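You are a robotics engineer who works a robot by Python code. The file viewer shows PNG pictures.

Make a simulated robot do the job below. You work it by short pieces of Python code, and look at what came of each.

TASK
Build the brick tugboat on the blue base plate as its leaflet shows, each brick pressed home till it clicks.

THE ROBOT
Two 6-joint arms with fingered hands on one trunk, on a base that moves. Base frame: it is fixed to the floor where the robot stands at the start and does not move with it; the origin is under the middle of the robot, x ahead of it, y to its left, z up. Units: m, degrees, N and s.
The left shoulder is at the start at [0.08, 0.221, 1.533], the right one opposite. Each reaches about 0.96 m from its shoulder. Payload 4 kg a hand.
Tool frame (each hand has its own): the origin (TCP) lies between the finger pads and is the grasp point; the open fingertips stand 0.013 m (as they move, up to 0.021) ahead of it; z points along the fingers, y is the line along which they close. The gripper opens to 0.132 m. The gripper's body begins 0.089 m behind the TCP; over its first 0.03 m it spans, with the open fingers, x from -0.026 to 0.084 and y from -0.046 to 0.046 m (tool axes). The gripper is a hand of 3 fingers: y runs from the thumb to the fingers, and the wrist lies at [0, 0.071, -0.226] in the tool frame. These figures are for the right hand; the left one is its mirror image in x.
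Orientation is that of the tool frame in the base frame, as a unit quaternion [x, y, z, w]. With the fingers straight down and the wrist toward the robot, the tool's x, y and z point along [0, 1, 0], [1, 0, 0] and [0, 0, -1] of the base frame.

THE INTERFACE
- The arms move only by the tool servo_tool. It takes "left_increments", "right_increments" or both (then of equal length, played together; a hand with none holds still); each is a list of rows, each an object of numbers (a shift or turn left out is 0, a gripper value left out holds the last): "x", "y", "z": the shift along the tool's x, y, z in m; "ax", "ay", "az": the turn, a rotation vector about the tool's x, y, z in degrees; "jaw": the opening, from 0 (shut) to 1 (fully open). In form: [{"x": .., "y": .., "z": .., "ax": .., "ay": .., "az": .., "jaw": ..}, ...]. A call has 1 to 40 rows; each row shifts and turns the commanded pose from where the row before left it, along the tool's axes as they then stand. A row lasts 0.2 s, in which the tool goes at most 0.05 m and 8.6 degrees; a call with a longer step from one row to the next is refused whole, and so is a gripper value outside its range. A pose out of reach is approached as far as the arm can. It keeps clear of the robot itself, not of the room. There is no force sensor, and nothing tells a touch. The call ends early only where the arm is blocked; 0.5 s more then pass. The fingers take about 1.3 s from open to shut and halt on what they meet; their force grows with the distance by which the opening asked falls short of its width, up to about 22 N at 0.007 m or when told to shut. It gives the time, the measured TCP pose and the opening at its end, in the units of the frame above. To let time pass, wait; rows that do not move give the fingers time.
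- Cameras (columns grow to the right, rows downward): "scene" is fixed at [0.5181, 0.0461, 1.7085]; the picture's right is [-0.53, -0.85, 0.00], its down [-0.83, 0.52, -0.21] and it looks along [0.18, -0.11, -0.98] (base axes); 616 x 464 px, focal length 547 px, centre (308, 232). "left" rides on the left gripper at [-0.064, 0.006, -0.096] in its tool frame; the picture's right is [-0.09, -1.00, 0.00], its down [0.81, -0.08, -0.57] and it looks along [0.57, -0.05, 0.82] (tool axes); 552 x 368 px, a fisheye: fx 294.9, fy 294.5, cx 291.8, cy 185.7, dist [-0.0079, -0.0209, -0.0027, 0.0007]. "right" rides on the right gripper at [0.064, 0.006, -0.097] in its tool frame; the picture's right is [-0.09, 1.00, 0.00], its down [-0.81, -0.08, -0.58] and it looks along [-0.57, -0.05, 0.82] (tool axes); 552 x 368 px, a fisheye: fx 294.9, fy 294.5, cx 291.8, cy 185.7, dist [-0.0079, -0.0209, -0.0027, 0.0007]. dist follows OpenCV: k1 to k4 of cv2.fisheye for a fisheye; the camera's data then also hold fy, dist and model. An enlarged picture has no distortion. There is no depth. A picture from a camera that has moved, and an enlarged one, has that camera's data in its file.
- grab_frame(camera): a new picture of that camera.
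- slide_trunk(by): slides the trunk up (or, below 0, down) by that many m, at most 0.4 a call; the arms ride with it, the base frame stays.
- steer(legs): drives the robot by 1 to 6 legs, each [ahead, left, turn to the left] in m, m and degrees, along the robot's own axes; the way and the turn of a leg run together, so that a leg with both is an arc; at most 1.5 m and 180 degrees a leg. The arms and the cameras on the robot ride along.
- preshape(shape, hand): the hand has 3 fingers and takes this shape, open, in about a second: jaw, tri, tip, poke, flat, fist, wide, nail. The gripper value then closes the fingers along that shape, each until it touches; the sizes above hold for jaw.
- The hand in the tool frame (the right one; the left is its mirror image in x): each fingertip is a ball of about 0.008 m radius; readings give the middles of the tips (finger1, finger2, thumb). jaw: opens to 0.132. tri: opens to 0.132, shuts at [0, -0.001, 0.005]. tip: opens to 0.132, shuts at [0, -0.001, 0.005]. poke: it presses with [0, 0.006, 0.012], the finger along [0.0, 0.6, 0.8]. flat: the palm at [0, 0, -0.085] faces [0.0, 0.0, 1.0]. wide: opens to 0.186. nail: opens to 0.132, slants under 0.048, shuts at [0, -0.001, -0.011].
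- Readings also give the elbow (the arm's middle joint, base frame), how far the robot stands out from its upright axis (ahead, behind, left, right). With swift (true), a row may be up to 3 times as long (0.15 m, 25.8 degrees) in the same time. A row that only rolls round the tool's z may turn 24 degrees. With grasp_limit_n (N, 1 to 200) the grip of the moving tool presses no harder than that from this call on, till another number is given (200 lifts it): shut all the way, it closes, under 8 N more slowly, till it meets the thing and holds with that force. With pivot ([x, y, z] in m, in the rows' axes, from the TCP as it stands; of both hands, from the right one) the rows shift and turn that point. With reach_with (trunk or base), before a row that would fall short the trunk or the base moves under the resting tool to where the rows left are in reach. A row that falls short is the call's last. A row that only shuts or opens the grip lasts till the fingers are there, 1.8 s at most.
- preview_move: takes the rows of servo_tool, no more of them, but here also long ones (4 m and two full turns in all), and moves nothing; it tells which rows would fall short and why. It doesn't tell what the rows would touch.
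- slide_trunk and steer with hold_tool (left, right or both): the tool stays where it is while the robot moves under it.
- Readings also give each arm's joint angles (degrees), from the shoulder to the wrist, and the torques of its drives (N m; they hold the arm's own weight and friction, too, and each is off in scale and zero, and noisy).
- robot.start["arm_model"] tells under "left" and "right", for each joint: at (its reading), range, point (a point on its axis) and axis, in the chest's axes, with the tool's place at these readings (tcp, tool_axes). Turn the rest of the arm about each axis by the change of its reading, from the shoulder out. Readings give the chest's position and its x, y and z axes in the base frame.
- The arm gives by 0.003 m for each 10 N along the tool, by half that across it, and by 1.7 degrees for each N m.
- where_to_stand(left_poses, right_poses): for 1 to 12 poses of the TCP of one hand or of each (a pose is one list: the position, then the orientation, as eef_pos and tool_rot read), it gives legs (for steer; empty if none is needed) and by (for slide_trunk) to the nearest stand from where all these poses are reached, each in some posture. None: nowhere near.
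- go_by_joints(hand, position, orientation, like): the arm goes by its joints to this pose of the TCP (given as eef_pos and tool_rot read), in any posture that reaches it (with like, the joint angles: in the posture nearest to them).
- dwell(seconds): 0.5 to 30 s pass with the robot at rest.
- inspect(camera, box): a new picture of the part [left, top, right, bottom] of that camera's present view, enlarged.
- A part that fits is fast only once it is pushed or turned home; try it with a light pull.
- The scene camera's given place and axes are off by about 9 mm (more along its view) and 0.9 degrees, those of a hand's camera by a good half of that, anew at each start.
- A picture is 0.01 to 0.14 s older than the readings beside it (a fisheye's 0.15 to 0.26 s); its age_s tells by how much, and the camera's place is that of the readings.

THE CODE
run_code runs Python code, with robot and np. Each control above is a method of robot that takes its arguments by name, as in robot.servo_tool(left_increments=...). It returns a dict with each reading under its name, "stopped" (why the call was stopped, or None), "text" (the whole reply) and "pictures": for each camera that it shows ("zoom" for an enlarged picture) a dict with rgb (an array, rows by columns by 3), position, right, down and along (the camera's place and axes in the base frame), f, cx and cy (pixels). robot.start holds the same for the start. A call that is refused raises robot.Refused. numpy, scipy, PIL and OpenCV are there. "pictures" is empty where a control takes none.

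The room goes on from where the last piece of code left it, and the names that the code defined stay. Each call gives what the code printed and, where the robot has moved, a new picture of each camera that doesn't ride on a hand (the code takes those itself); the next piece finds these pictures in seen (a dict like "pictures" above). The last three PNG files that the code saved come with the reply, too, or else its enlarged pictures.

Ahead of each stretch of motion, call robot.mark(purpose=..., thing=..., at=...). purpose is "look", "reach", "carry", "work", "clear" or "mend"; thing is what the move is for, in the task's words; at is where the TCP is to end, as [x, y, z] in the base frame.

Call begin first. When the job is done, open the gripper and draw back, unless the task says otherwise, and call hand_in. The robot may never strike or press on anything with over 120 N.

Request:
begin()

```text
The code runs in /workdir/runs/start0.
t: 0.0
left_eef_pos: [0.7288, 0.2209, 1.0021]
left_tool_rot: [0.685, 0.685, 0.175, 0.176]
left_gripper_width: 0.1319
left_shape: jaw
left_fingertips: [[-0.012, 0.0739, 0.005], [0.0124, 0.0743, 0.0052], [-0.0001, -0.0748, 0.0037]]
left_joint angles: [0.0, 36.6, 0.0, 56.7, 0.0, -104.6, 0.0]
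left_joint torques: [-0.2, 20.43, -0.86, 4.64, 0.48, -0.29, 0.34]
left_elbow: [0.332, 0.2217, 1.2525]
right_eef_pos: [0.6374, -0.2414, 0.9597]
right_tool_rot: [0.707, 0.708, 0.0, -0.001]
right_gripper_width: 0.1319
right_shape: jaw
right_fingertips: [[0.0122, 0.0746, 0.0042], [-0.012, 0.0743, 0.0049], [0.0003, -0.0753, 0.0045]]
right_joint angles: [1.9, 47.3, 0.0, 28.9, -1.3, -116.1, -2.0]
right_joint torques: [-0.4, 19.73, -0.41, 6.27, 0.08, -0.66, 0.08]
right_elbow: [0.3835, -0.2299, 1.3091]
trunk travel left (down, up): [-0.785, 0.055]
robot x, y, heading: [-0.0018, -0.0024, 0.2]
stands out: [0.807, 0.29, 0.292, 0.295]
chest position: [0.0046, -0.0001, 1.5318]
chest axes: [[1.0, 0.0, -0.0038], [0.0, 1.0, 0.0001], [0.0038, -0.0001, 1.0]]
at 0 s; pictures: scene
```

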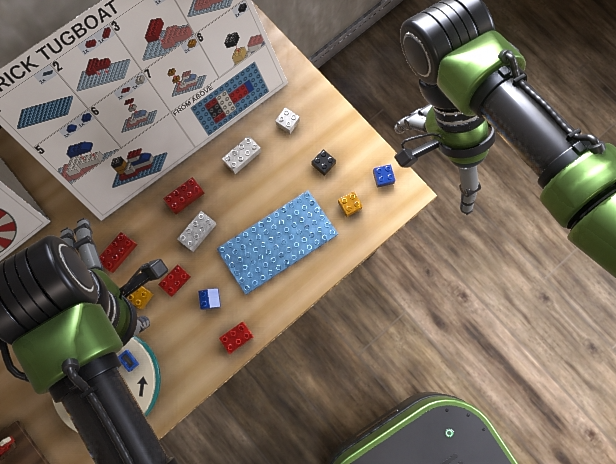

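```python
import numpy as np, cv2, json
from PIL import Image
print(robot.start.keys())
print(robot.start['text'] if 'text' in robot.start else '')
p=robot.start['pictures']['scene']
print({k:v for k,v in p.items() if k!='rgb'})
def save(pic,name):
    Image.fromarray(np.asarray(pic['rgb']).astype(np.uint8)).save(name)
r=robot.inspect(camera='scene',box=[0,0,300,225])
print(r['text'])
z=r['pictures']['zoom']; print(z['rgb'].shape,{k:v for k,v in z.items() if k!='rgb'})
save(z,'z1.png')
r=robot.grab_frame(camera='left'); save(r['pictures']['left'],'l.png')
r=robot.grab_frame(camera='right'); save(r['pictures']['right'],'r.png')
print(json.dumps(robot.start['arm_model']))
```

```text
dict_keys(['stopped', 'text', 't', 'left_eef_pos', 'left_tool_rot', 'left_gripper_width', 'left_shape', 'left_fingertips', 'left_joint angles', 'left_joint torques', 'left_elbow', 'right_eef_pos', 'right_tool_rot', 'right_gripper_width', 'right_shape', 'right_fingertips', 'right_joint angles', 'right_joint torques', 'right_elbow', 'trunk travel left (down, up)', 'robot x, y, heading', 'stands out', 'chest position', 'chest axes', 'pictures', 'arm_model'])
t: 0.0
left_eef_pos: [0.7288, 0.2209, 1.0021]
left_tool_rot: [0.685, 0.685, 0.175, 0.176]
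left_gripper_width: 0.1319
left_shape: jaw
left_fingertips: [[-0.012, 0.0739, 0.005], [0.0124, 0.0743, 0.0052], [-0.0001, -0.0748, 0.0037]]
left_joint angles: [0.0, 36.6, 0.0, 56.7, 0.0, -104.6, 0.0]
left_joint torques: [-0.2, 20.43, -0.86, 4.64, 0.48, -0.29, 0.34]
left_elbow: [0.332, 0.2217, 1.2525]
right_eef_pos: [0.6374, -0.2414, 0.9597]
right_tool_rot: [0.707, 0.708, 0.0, -0.001]
right_gripper_width: 0.1319
right_shape: jaw
right_fingertips: [[0.0122, 0.0746, 0.0042], [-0.012, 0.0743, 0.0049], [0.0003, -0.0753, 0.0045]]
right_joint angles: [1.9, 47.3, 0.0, 28.9, -1.3, -116.1, -2.0]
right_joint torques: [-0.4, 19.73, -0.41, 6.27, 0.08, -0.66, 0.08]
right_elbow: [0.3835, -0.2299, 1.3091]
trunk travel left (down, up): [-0.785, 0.055]
robot x, y, heading: [-0.0018, -0.0024, 0.2]
stands out: [0.807, 0.29, 0.292, 0.295]
chest position: [0.0046, -0.0001, 1.5318]
chest axes: [[1.0, 0.0, -0.0038], [0.0, 1.0, 0.0001], [0.0038, -0.0001, 1.0]]
{'position': array([0.5181, 0.0461, 1.7085]), 'right': array([-0.5295, -0.8483,  0.    ]), 'down': array([-0.8296,  0.5178, -0.2087]), 'along': array([ 0.1771, -0.1105, -0.978 ]), 'f': 547.1, 'cx': 308.0, 'cy': 232.0, 'age_s': 0.081}
2.05 times; it has an f, cx and cy of its own
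(464, 616, 3) {'position': array([0.5181, 0.0461, 1.7085]), 'right': array([-0.5295, -0.8483,  0.    ]), 'down': array([-0.8296,  0.5178, -0.2087]), 'along': array([ 0.1771, -0.1105, -0.978 ]), 'f': 1123.4, 'cx': 632.4, 'cy': 476.4, 'age_s': 0.081}
{"left": {"at": [0.0, 36.63, 0.0, 56.72, -0.01, -104.55, -0.04], "range": [[-107.0, 107.0], [-66.0, 124.0], [0.0, 0.0], [2.0, 147.0], [-164.0, 164.0], [-115.0, 115.0], [-172.0, 172.0]], "point": [[0.0738, 0.2209, 0.104], [0.0742, 0.2209, 0.0004], [0.1417, 0.2209, -0.0896], [0.3295, 0.2209, -0.2769], [0.4411, 0.2209, -0.308], [0.6732, 0.2209, -0.2935], [0.6598, 0.2209, -0.3622]], "axis": [[-0.0038, 0.0001, 1.0], [-0.0001, -1.0, 0.0001], [0.0, 0.0, 0.0], [-0.0001, -1.0, 0.0001], [-0.9981, 0.0001, -0.0623], [-0.0001, -1.0, -0.0002], [0.1905, -0.0002, 0.9817]], "slides": [false, false, false, false, false, false, false], "tcp": [0.7208, 0.2208, -0.5251], "tool_axes": [[0.0007, 1.0, 0.0], [0.8745, -0.0007, 0.4851], [0.4851, -0.0003, -0.8745]]}, "right": {"at": [1.85, 47.3, 0.0, 28.9, -1.32, -116.05, -2.0], "range": [[-107.0, 107.0], [-66.0, 124.0], [0.0, 0.0], [2.0, 147.0], [-164.0, 164.0], [-115.0, 115.0], [-172.0, 172.0]], "point": [[0.0738, -0.2207, 0.104], [0.0742, -0.2207, 0.0004], [0.1571, -0.2234, -0.0755], [0.3762, -0.2305, -0.2248], [0.4736, -0.2336, -0.2874], [0.6996, -0.2409, -0.342], [0.6549, -0.2409, -0.3959]], "axis": [[0.0038, -0.0001, -1.0], [-0.0323, -0.9995, -0.0001], [0.0, 0.0, 0.0], [-0.0323, -0.9995, -0.0001], [0.9715, -0.0314, -0.2348], [-0.0269, -0.9994, 0.0223], [-0.6381, 0.0, -0.7699]], "slides": [false, false, false, false, false, false, false], "tcp": [0.6302, -0.2409, -0.5681], "tool_axes": [[0.0, 1.0, 0.0], [1.0, 0.0, 0.006], [0.006, 0.0, -1.0]]}}
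at 0 s; pictures: z1.png, l.png, r.png
```

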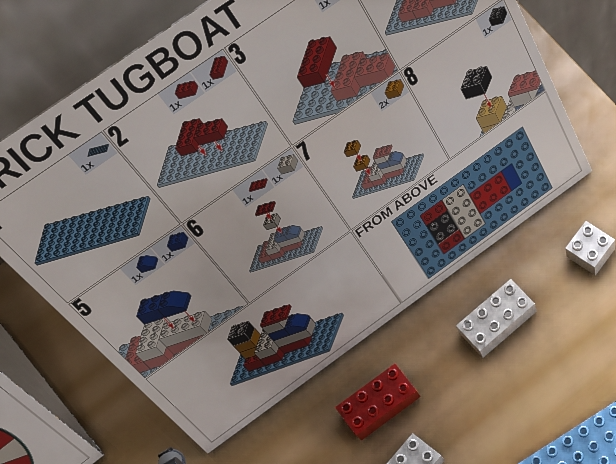

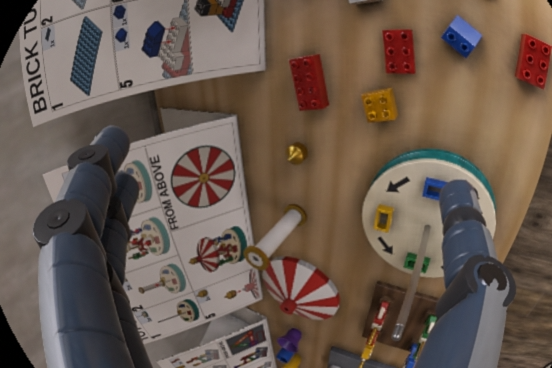

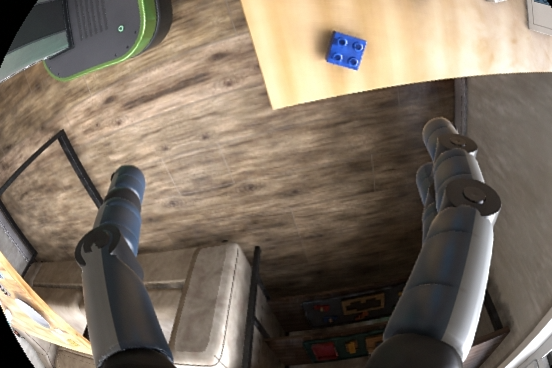

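```python
def zoom(cam,box,name=None,rot=0,scale=1.5):
    r=robot.inspect(camera=cam,box=box); z=r['pictures']['zoom']
    if name:
        im=Image.fromarray(np.asarray(z['rgb']).astype(np.uint8))
        im=im.resize((int(im.width*scale),int(im.height*scale)),Image.LANCZOS)
        if rot: im=im.rotate(rot,expand=True,resample=Image.BICUBIC)
        im.save(name)
    return z
z=zoom('scene',[50,20,150,95],'a.png',-32)
z=zoom('scene',[110,0,210,75],'b.png',-32)
z=zoom('scene',[170,0,270,75],'c.png',-32)
```

```text
at 0 s; pictures: a.png, b.png, c.png
```

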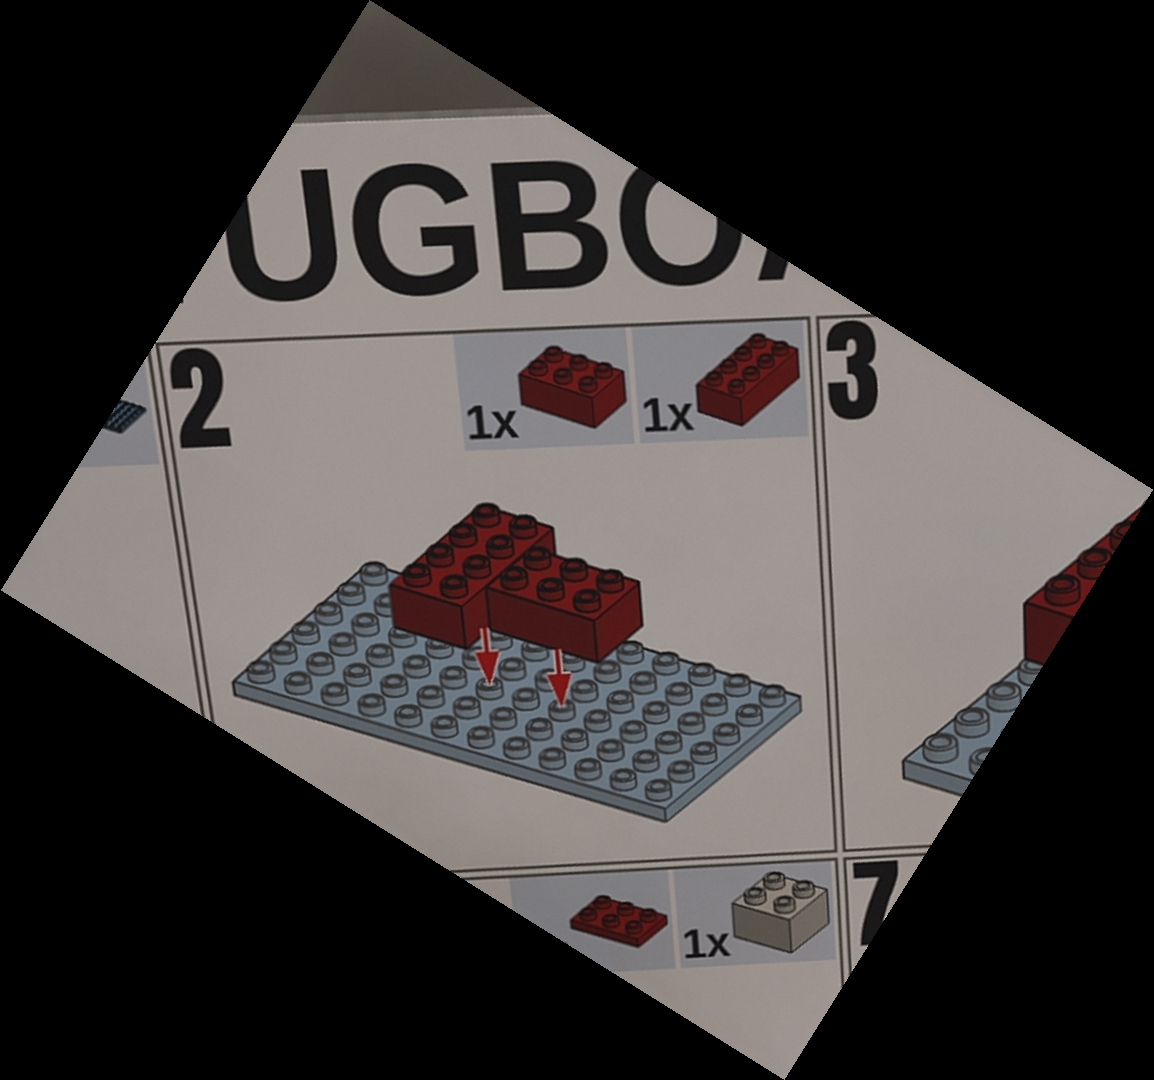

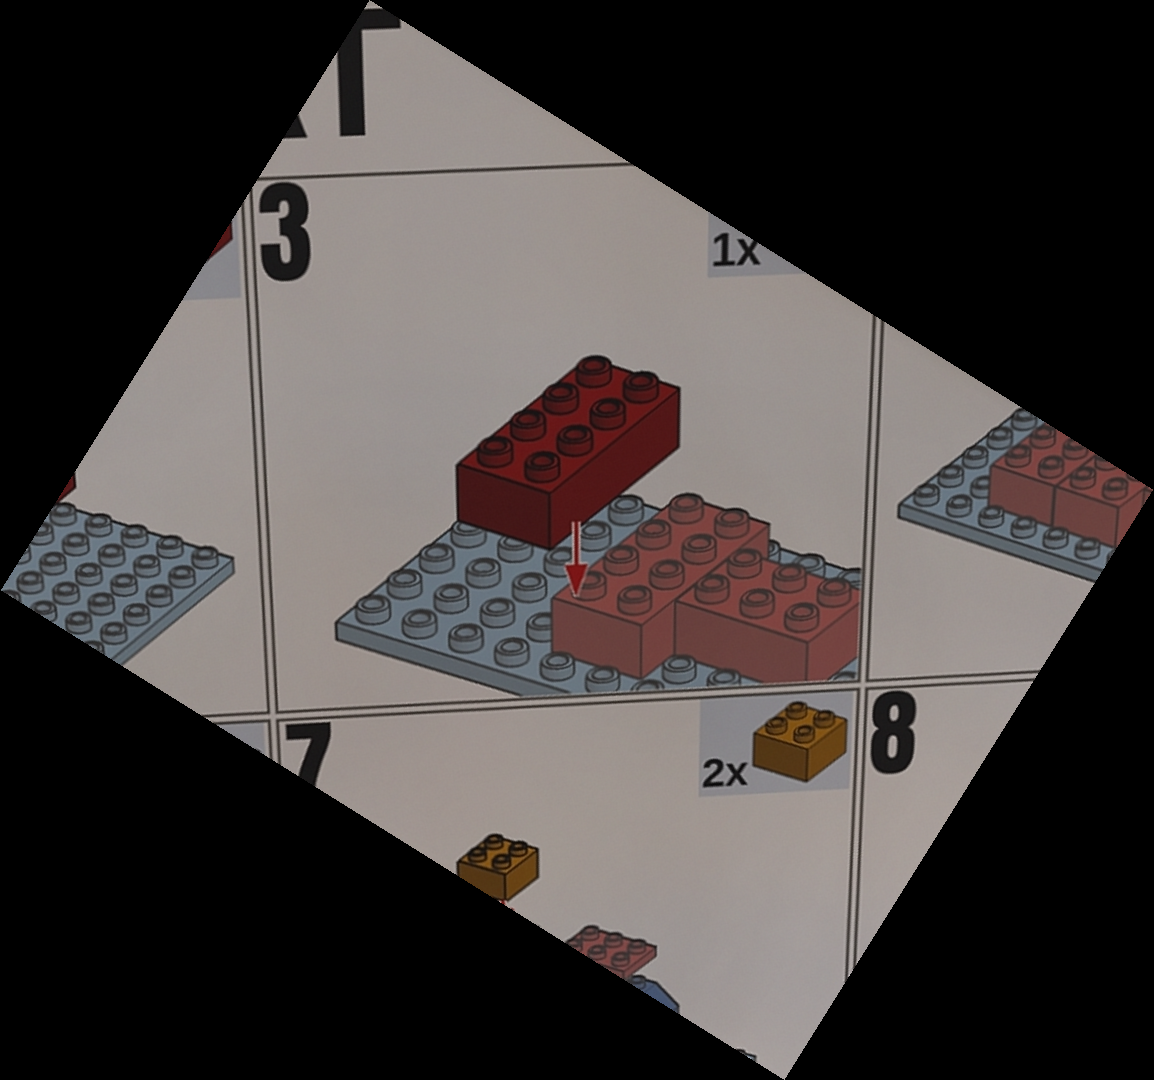

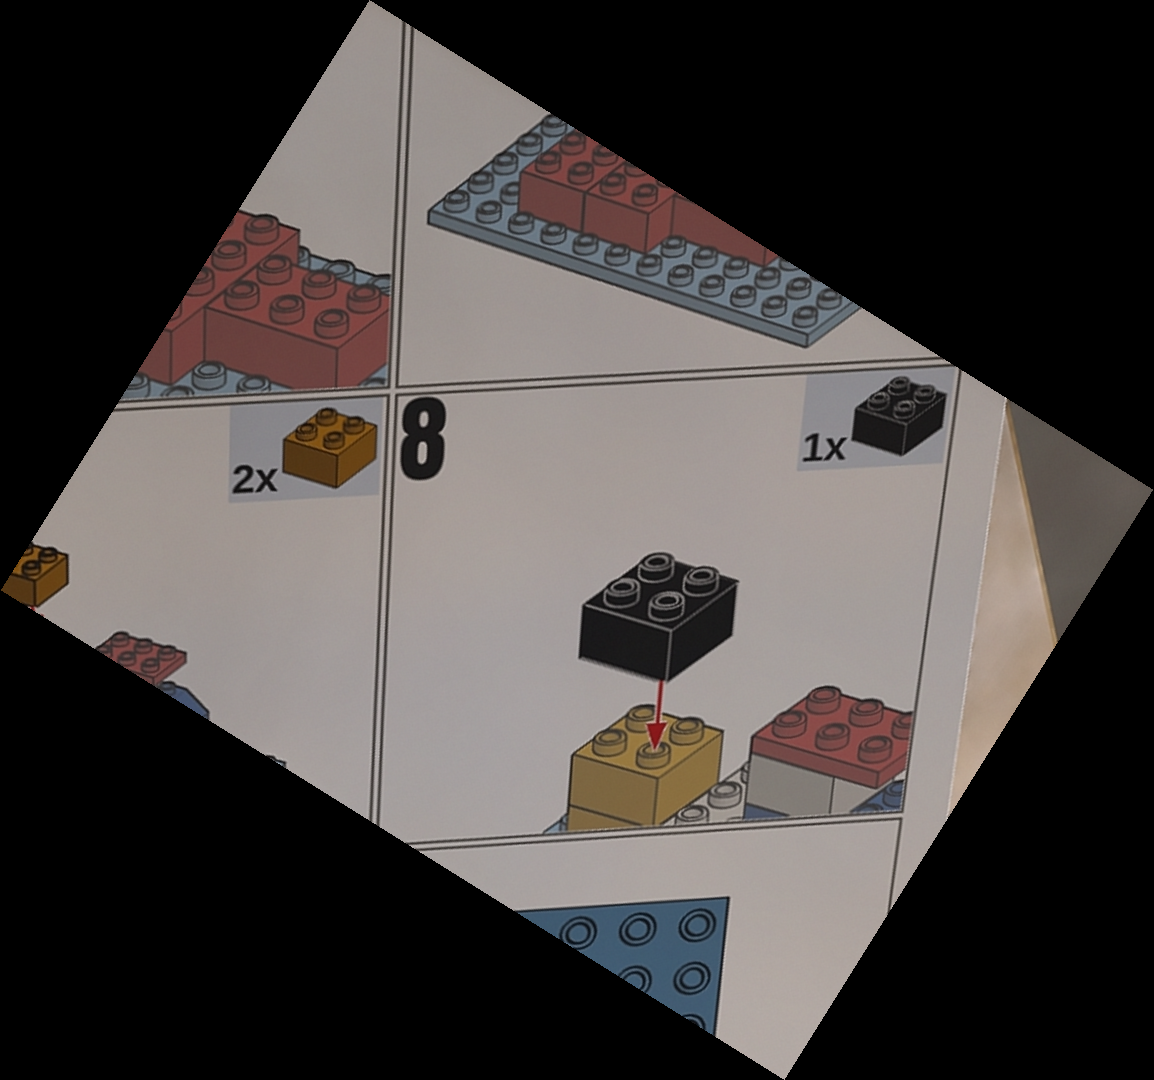

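```python
z=zoom('scene',[30,105,130,180],'a.png',-32)
z=zoom('scene',[85,65,185,140],'b.png',-32)
z=zoom('scene',[140,30,240,105],'c.png',-32)
```

```text
at 0 s; pictures: a.png, b.png, c.png
```

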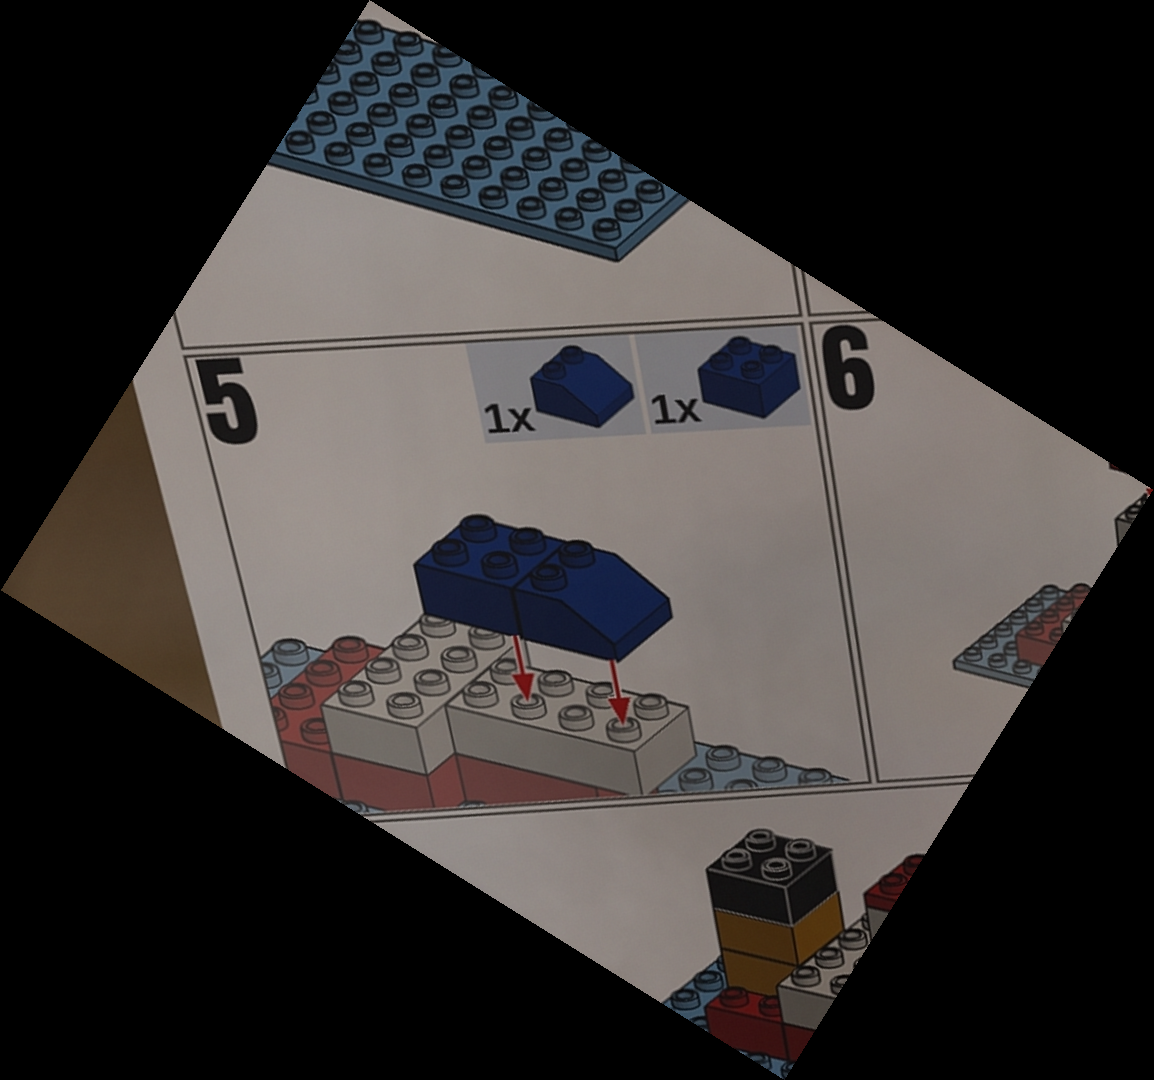

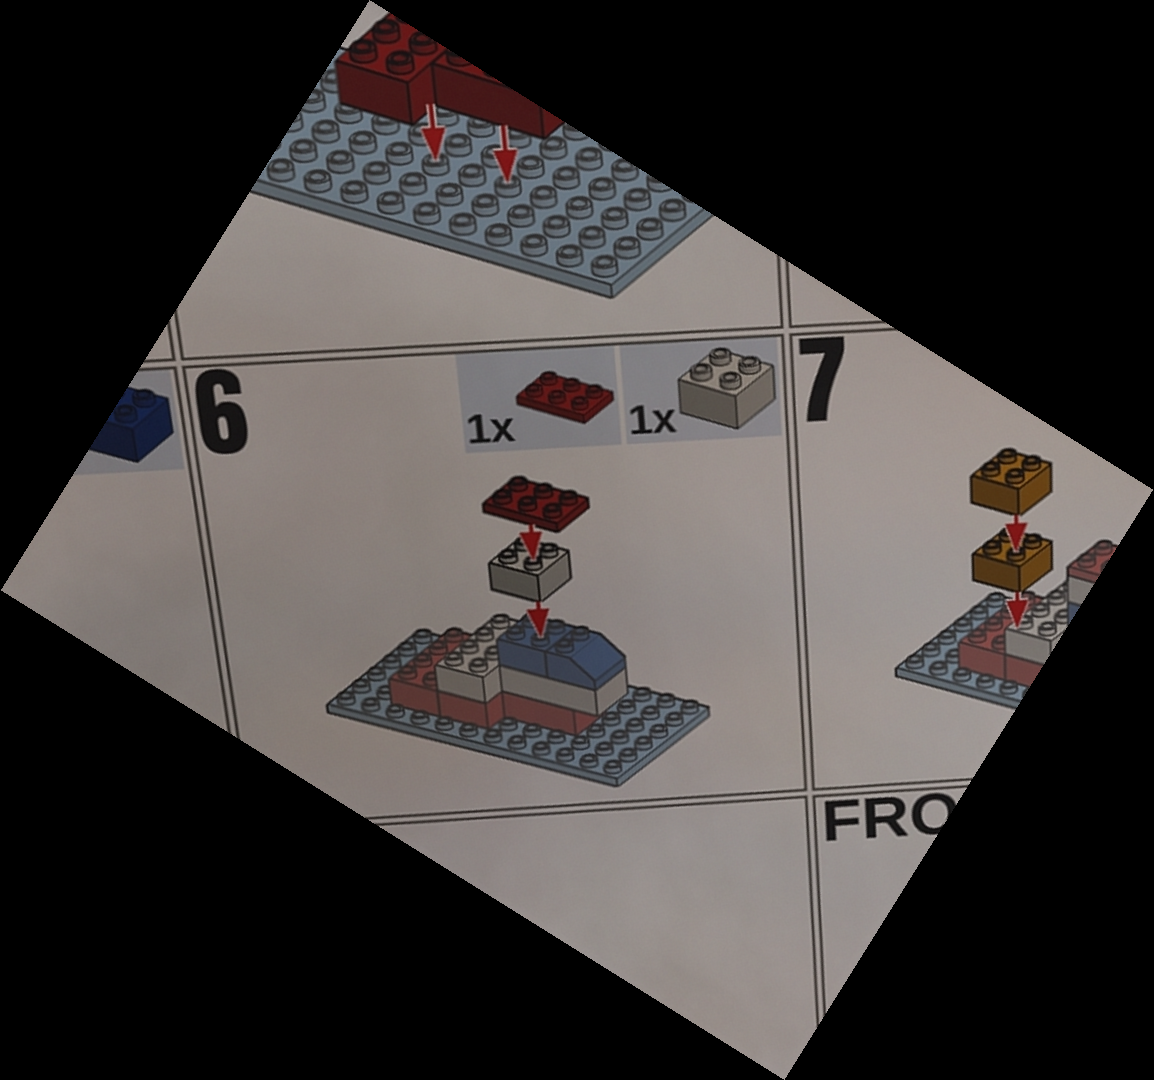

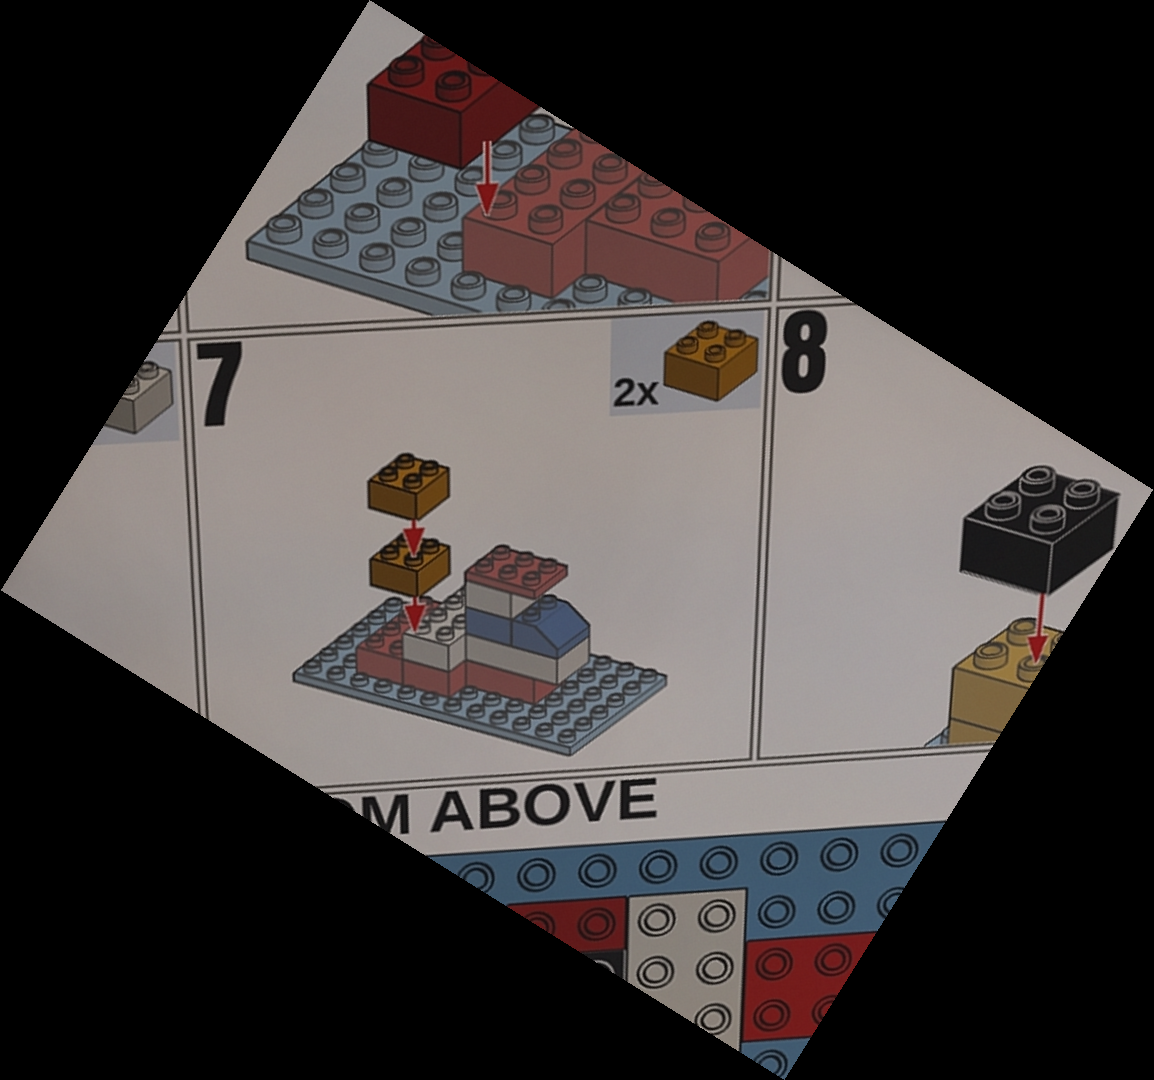

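```python
z=zoom('scene',[90,130,190,205],'a.png',-32)
z=zoom('scene',[175,60,280,139],'b.png',-32)
z=zoom('scene',[190,0,290,75],'c.png',-32)
```

```text
at 0 s; pictures: a.png, b.png, c.png
```

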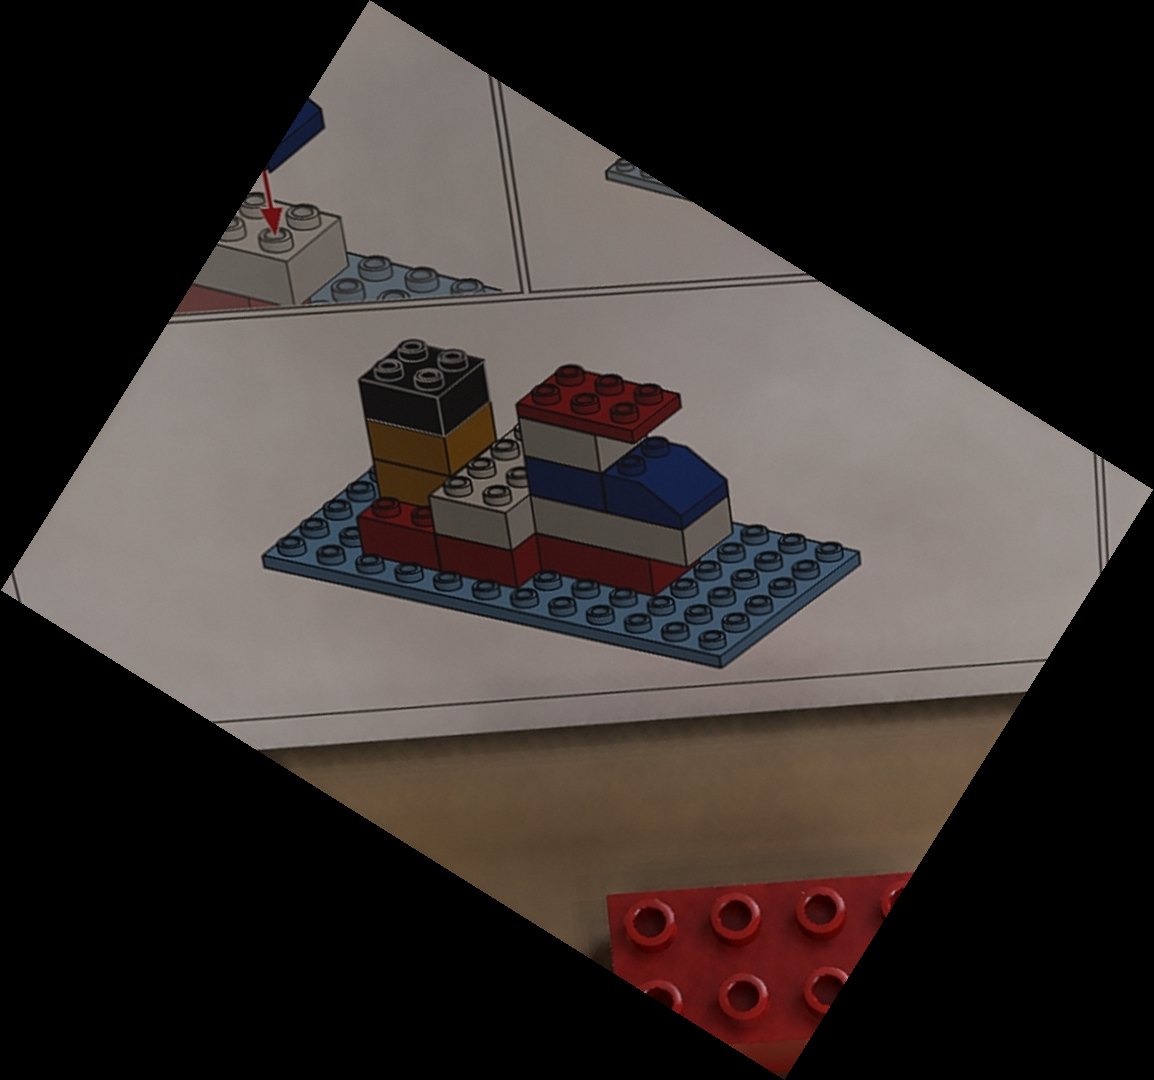

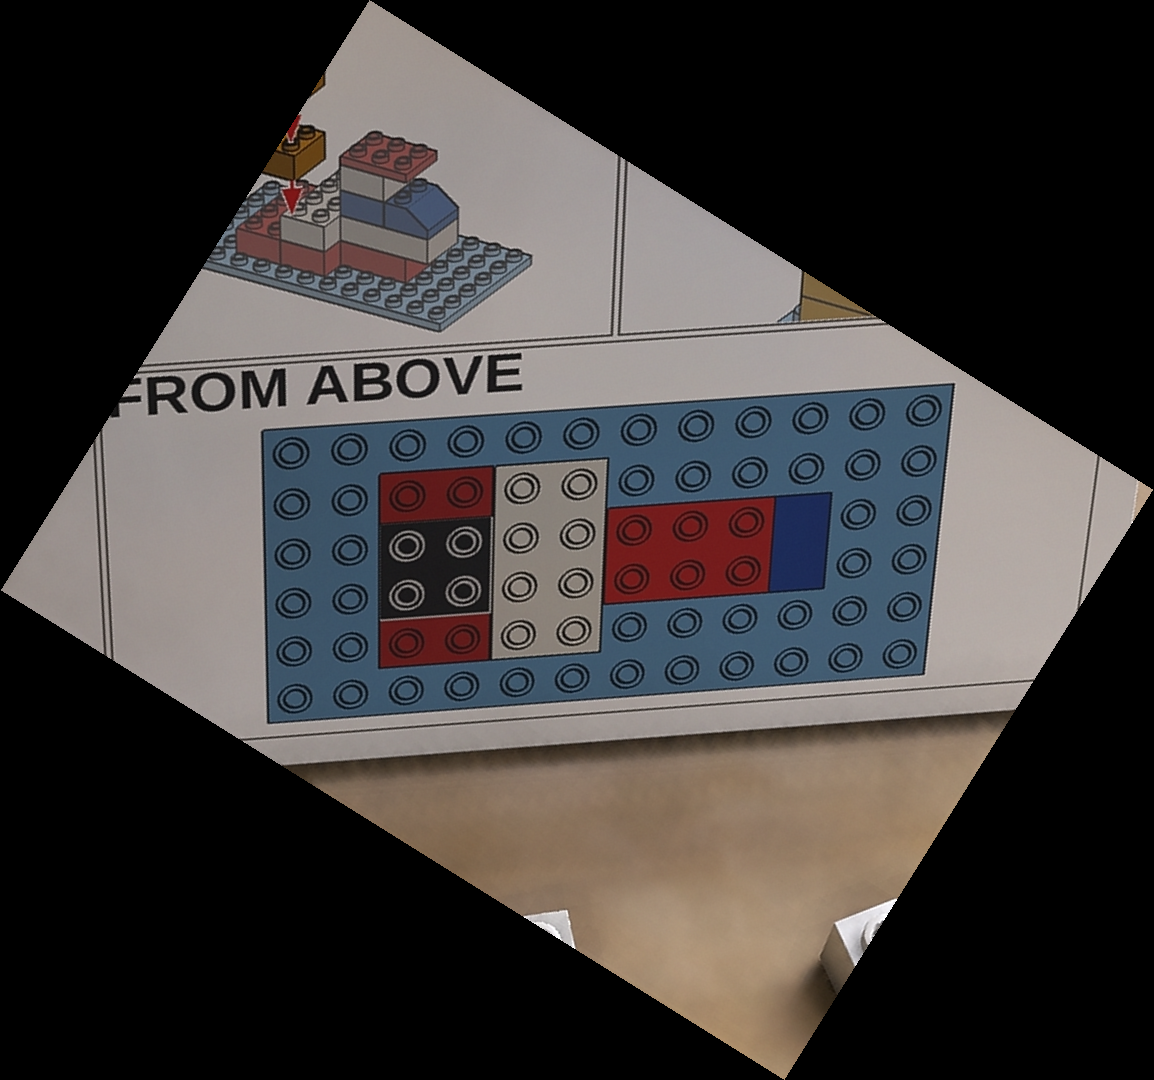

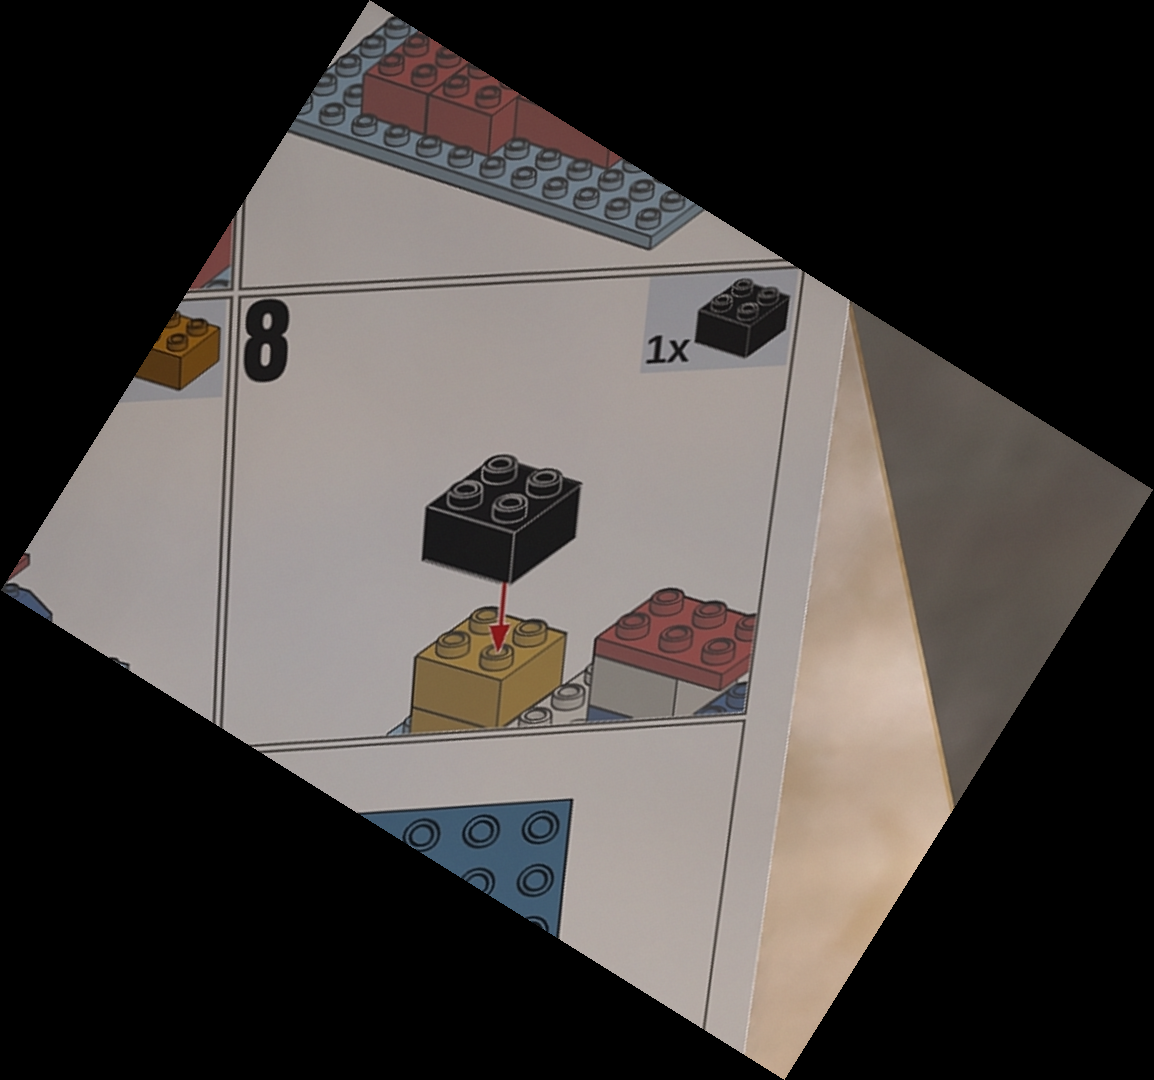

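```python
zp=zoom('scene',[205,185,350,294],'a.png',0,2)
z2=zoom('scene',[95,170,260,294],'b.png',0,2)
z3=zoom('scene',[150,255,280,353],'c.png',0,2)
```

```text
at 0 s; pictures: a.png, b.png, c.png
```

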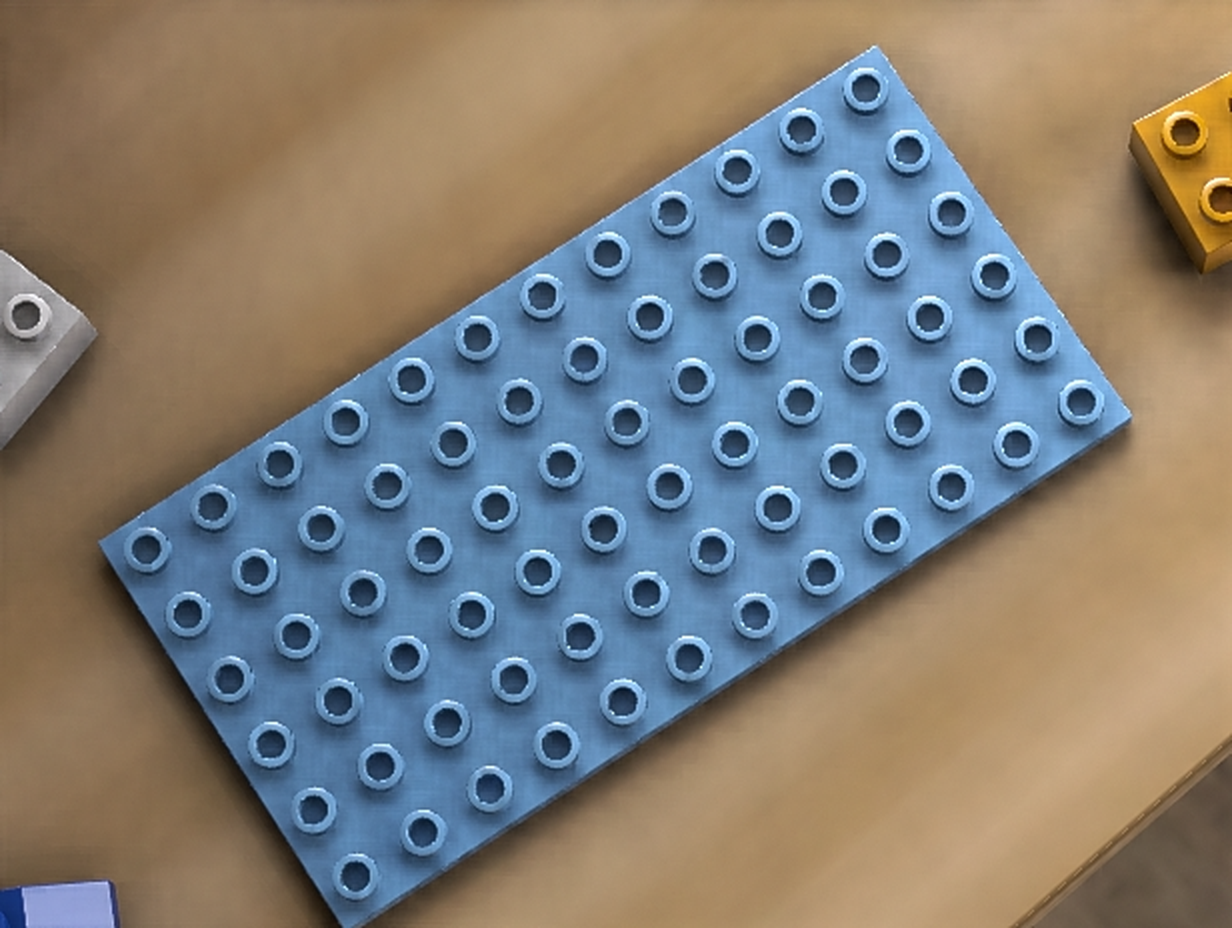

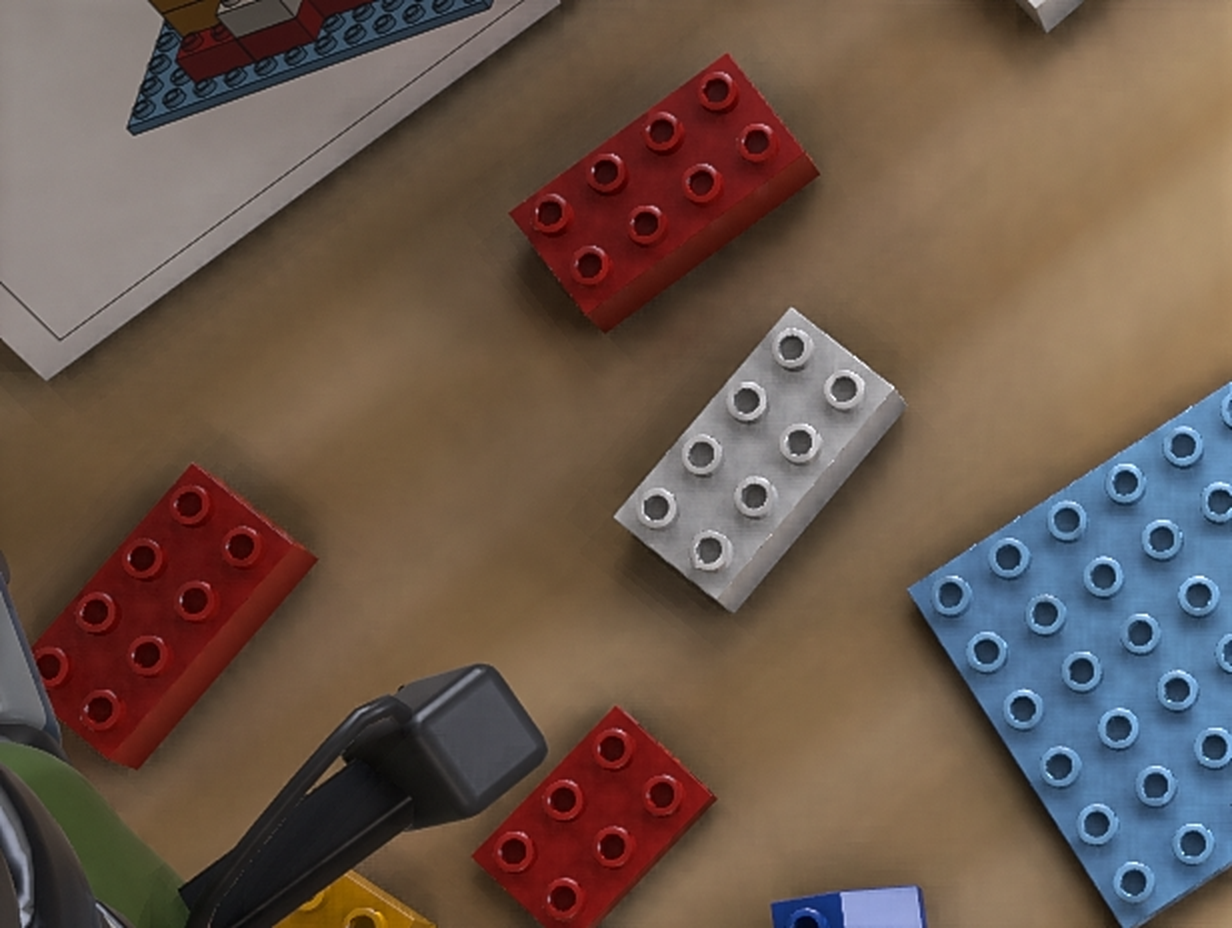

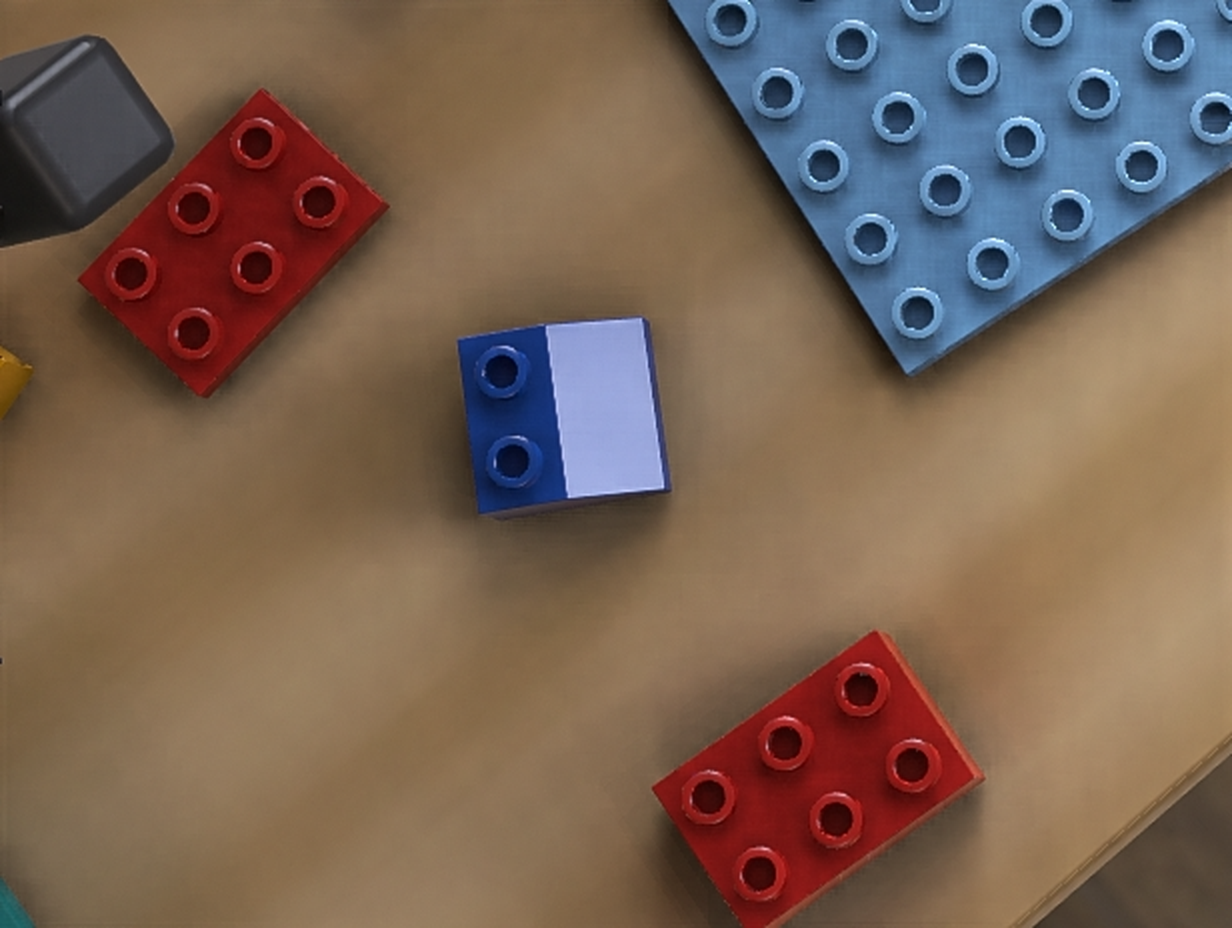

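```python
from scipy.spatial.transform import Rotation as Rot
from scipy.optimize import least_squares
from scipy import ndimage as ndi
zl1=zoom('left',[280,10,430,130],'a.png',0,2)
zl2=zoom('left',[420,0,552,100],'b.png',0,2)
zr1=zoom('right',[300,20,392,81],'c.png',0,2)
for z in (zl1,zl2,zr1): print(z['rgb'].shape,{k:v for k,v in z.items() if k!='rgb'})
r=robot.grab_frame(camera='left'); print(r.keys()); print({k:v for k,v in r['pictures']['left'].items() if k!='rgb'})
```

```text
(552, 552, 3) {'position': array([0.687 , 0.1573, 1.0901]), 'right': array([-0.8741, -0.0925, -0.4769]), 'down': array([-0.3414,  0.8154,  0.4675]), 'along': array([ 0.3457,  0.5715, -0.7443]), 'f': 858.6, 'cx': 39.2, 'cy': 684.2, 'age_s': 0.181}
(552, 552, 3) {'position': array([0.687 , 0.1573, 1.0901]), 'right': array([-0.8741, -0.0925, -0.4769]), 'down': array([-0.3414,  0.8154,  0.4675]), 'along': array([ 0.3457,  0.5715, -0.7443]), 'f': 302.9, 'cx': -97.8, 'cy': 649.4, 'age_s': 0.181}
(552, 552, 3) {'position': array([ 0.6417, -0.1756,  1.0567]), 'right': array([ 0.9958, -0.092 , -0.0016]), 'down': array([-0.0744, -0.8147,  0.5752]), 'along': array([-0.0543, -0.5726, -0.818 ]), 'f': 1476.2, 'cx': -43.1, 'cy': 1043.1, 'age_s': 0.171}
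dict_keys(['stopped', 'text', 'taken', 'pictures'])
{'position': array([0.687 , 0.1573, 1.0901]), 'right': array([-0.8741, -0.0925, -0.4769]), 'down': array([-0.3414,  0.8154,  0.4675]), 'along': array([ 0.3457,  0.5715, -0.7443]), 'f': 294.9, 'cx': 291.8, 'cy': 185.7, 'fy': 294.5, 'dist': array([-0.0079, -0.0209, -0.0027,  0.0007]), 'model': 'fisheye', 'age_s': 0.181}
at 0 s; pictures: a.png, b.png, c.png
```

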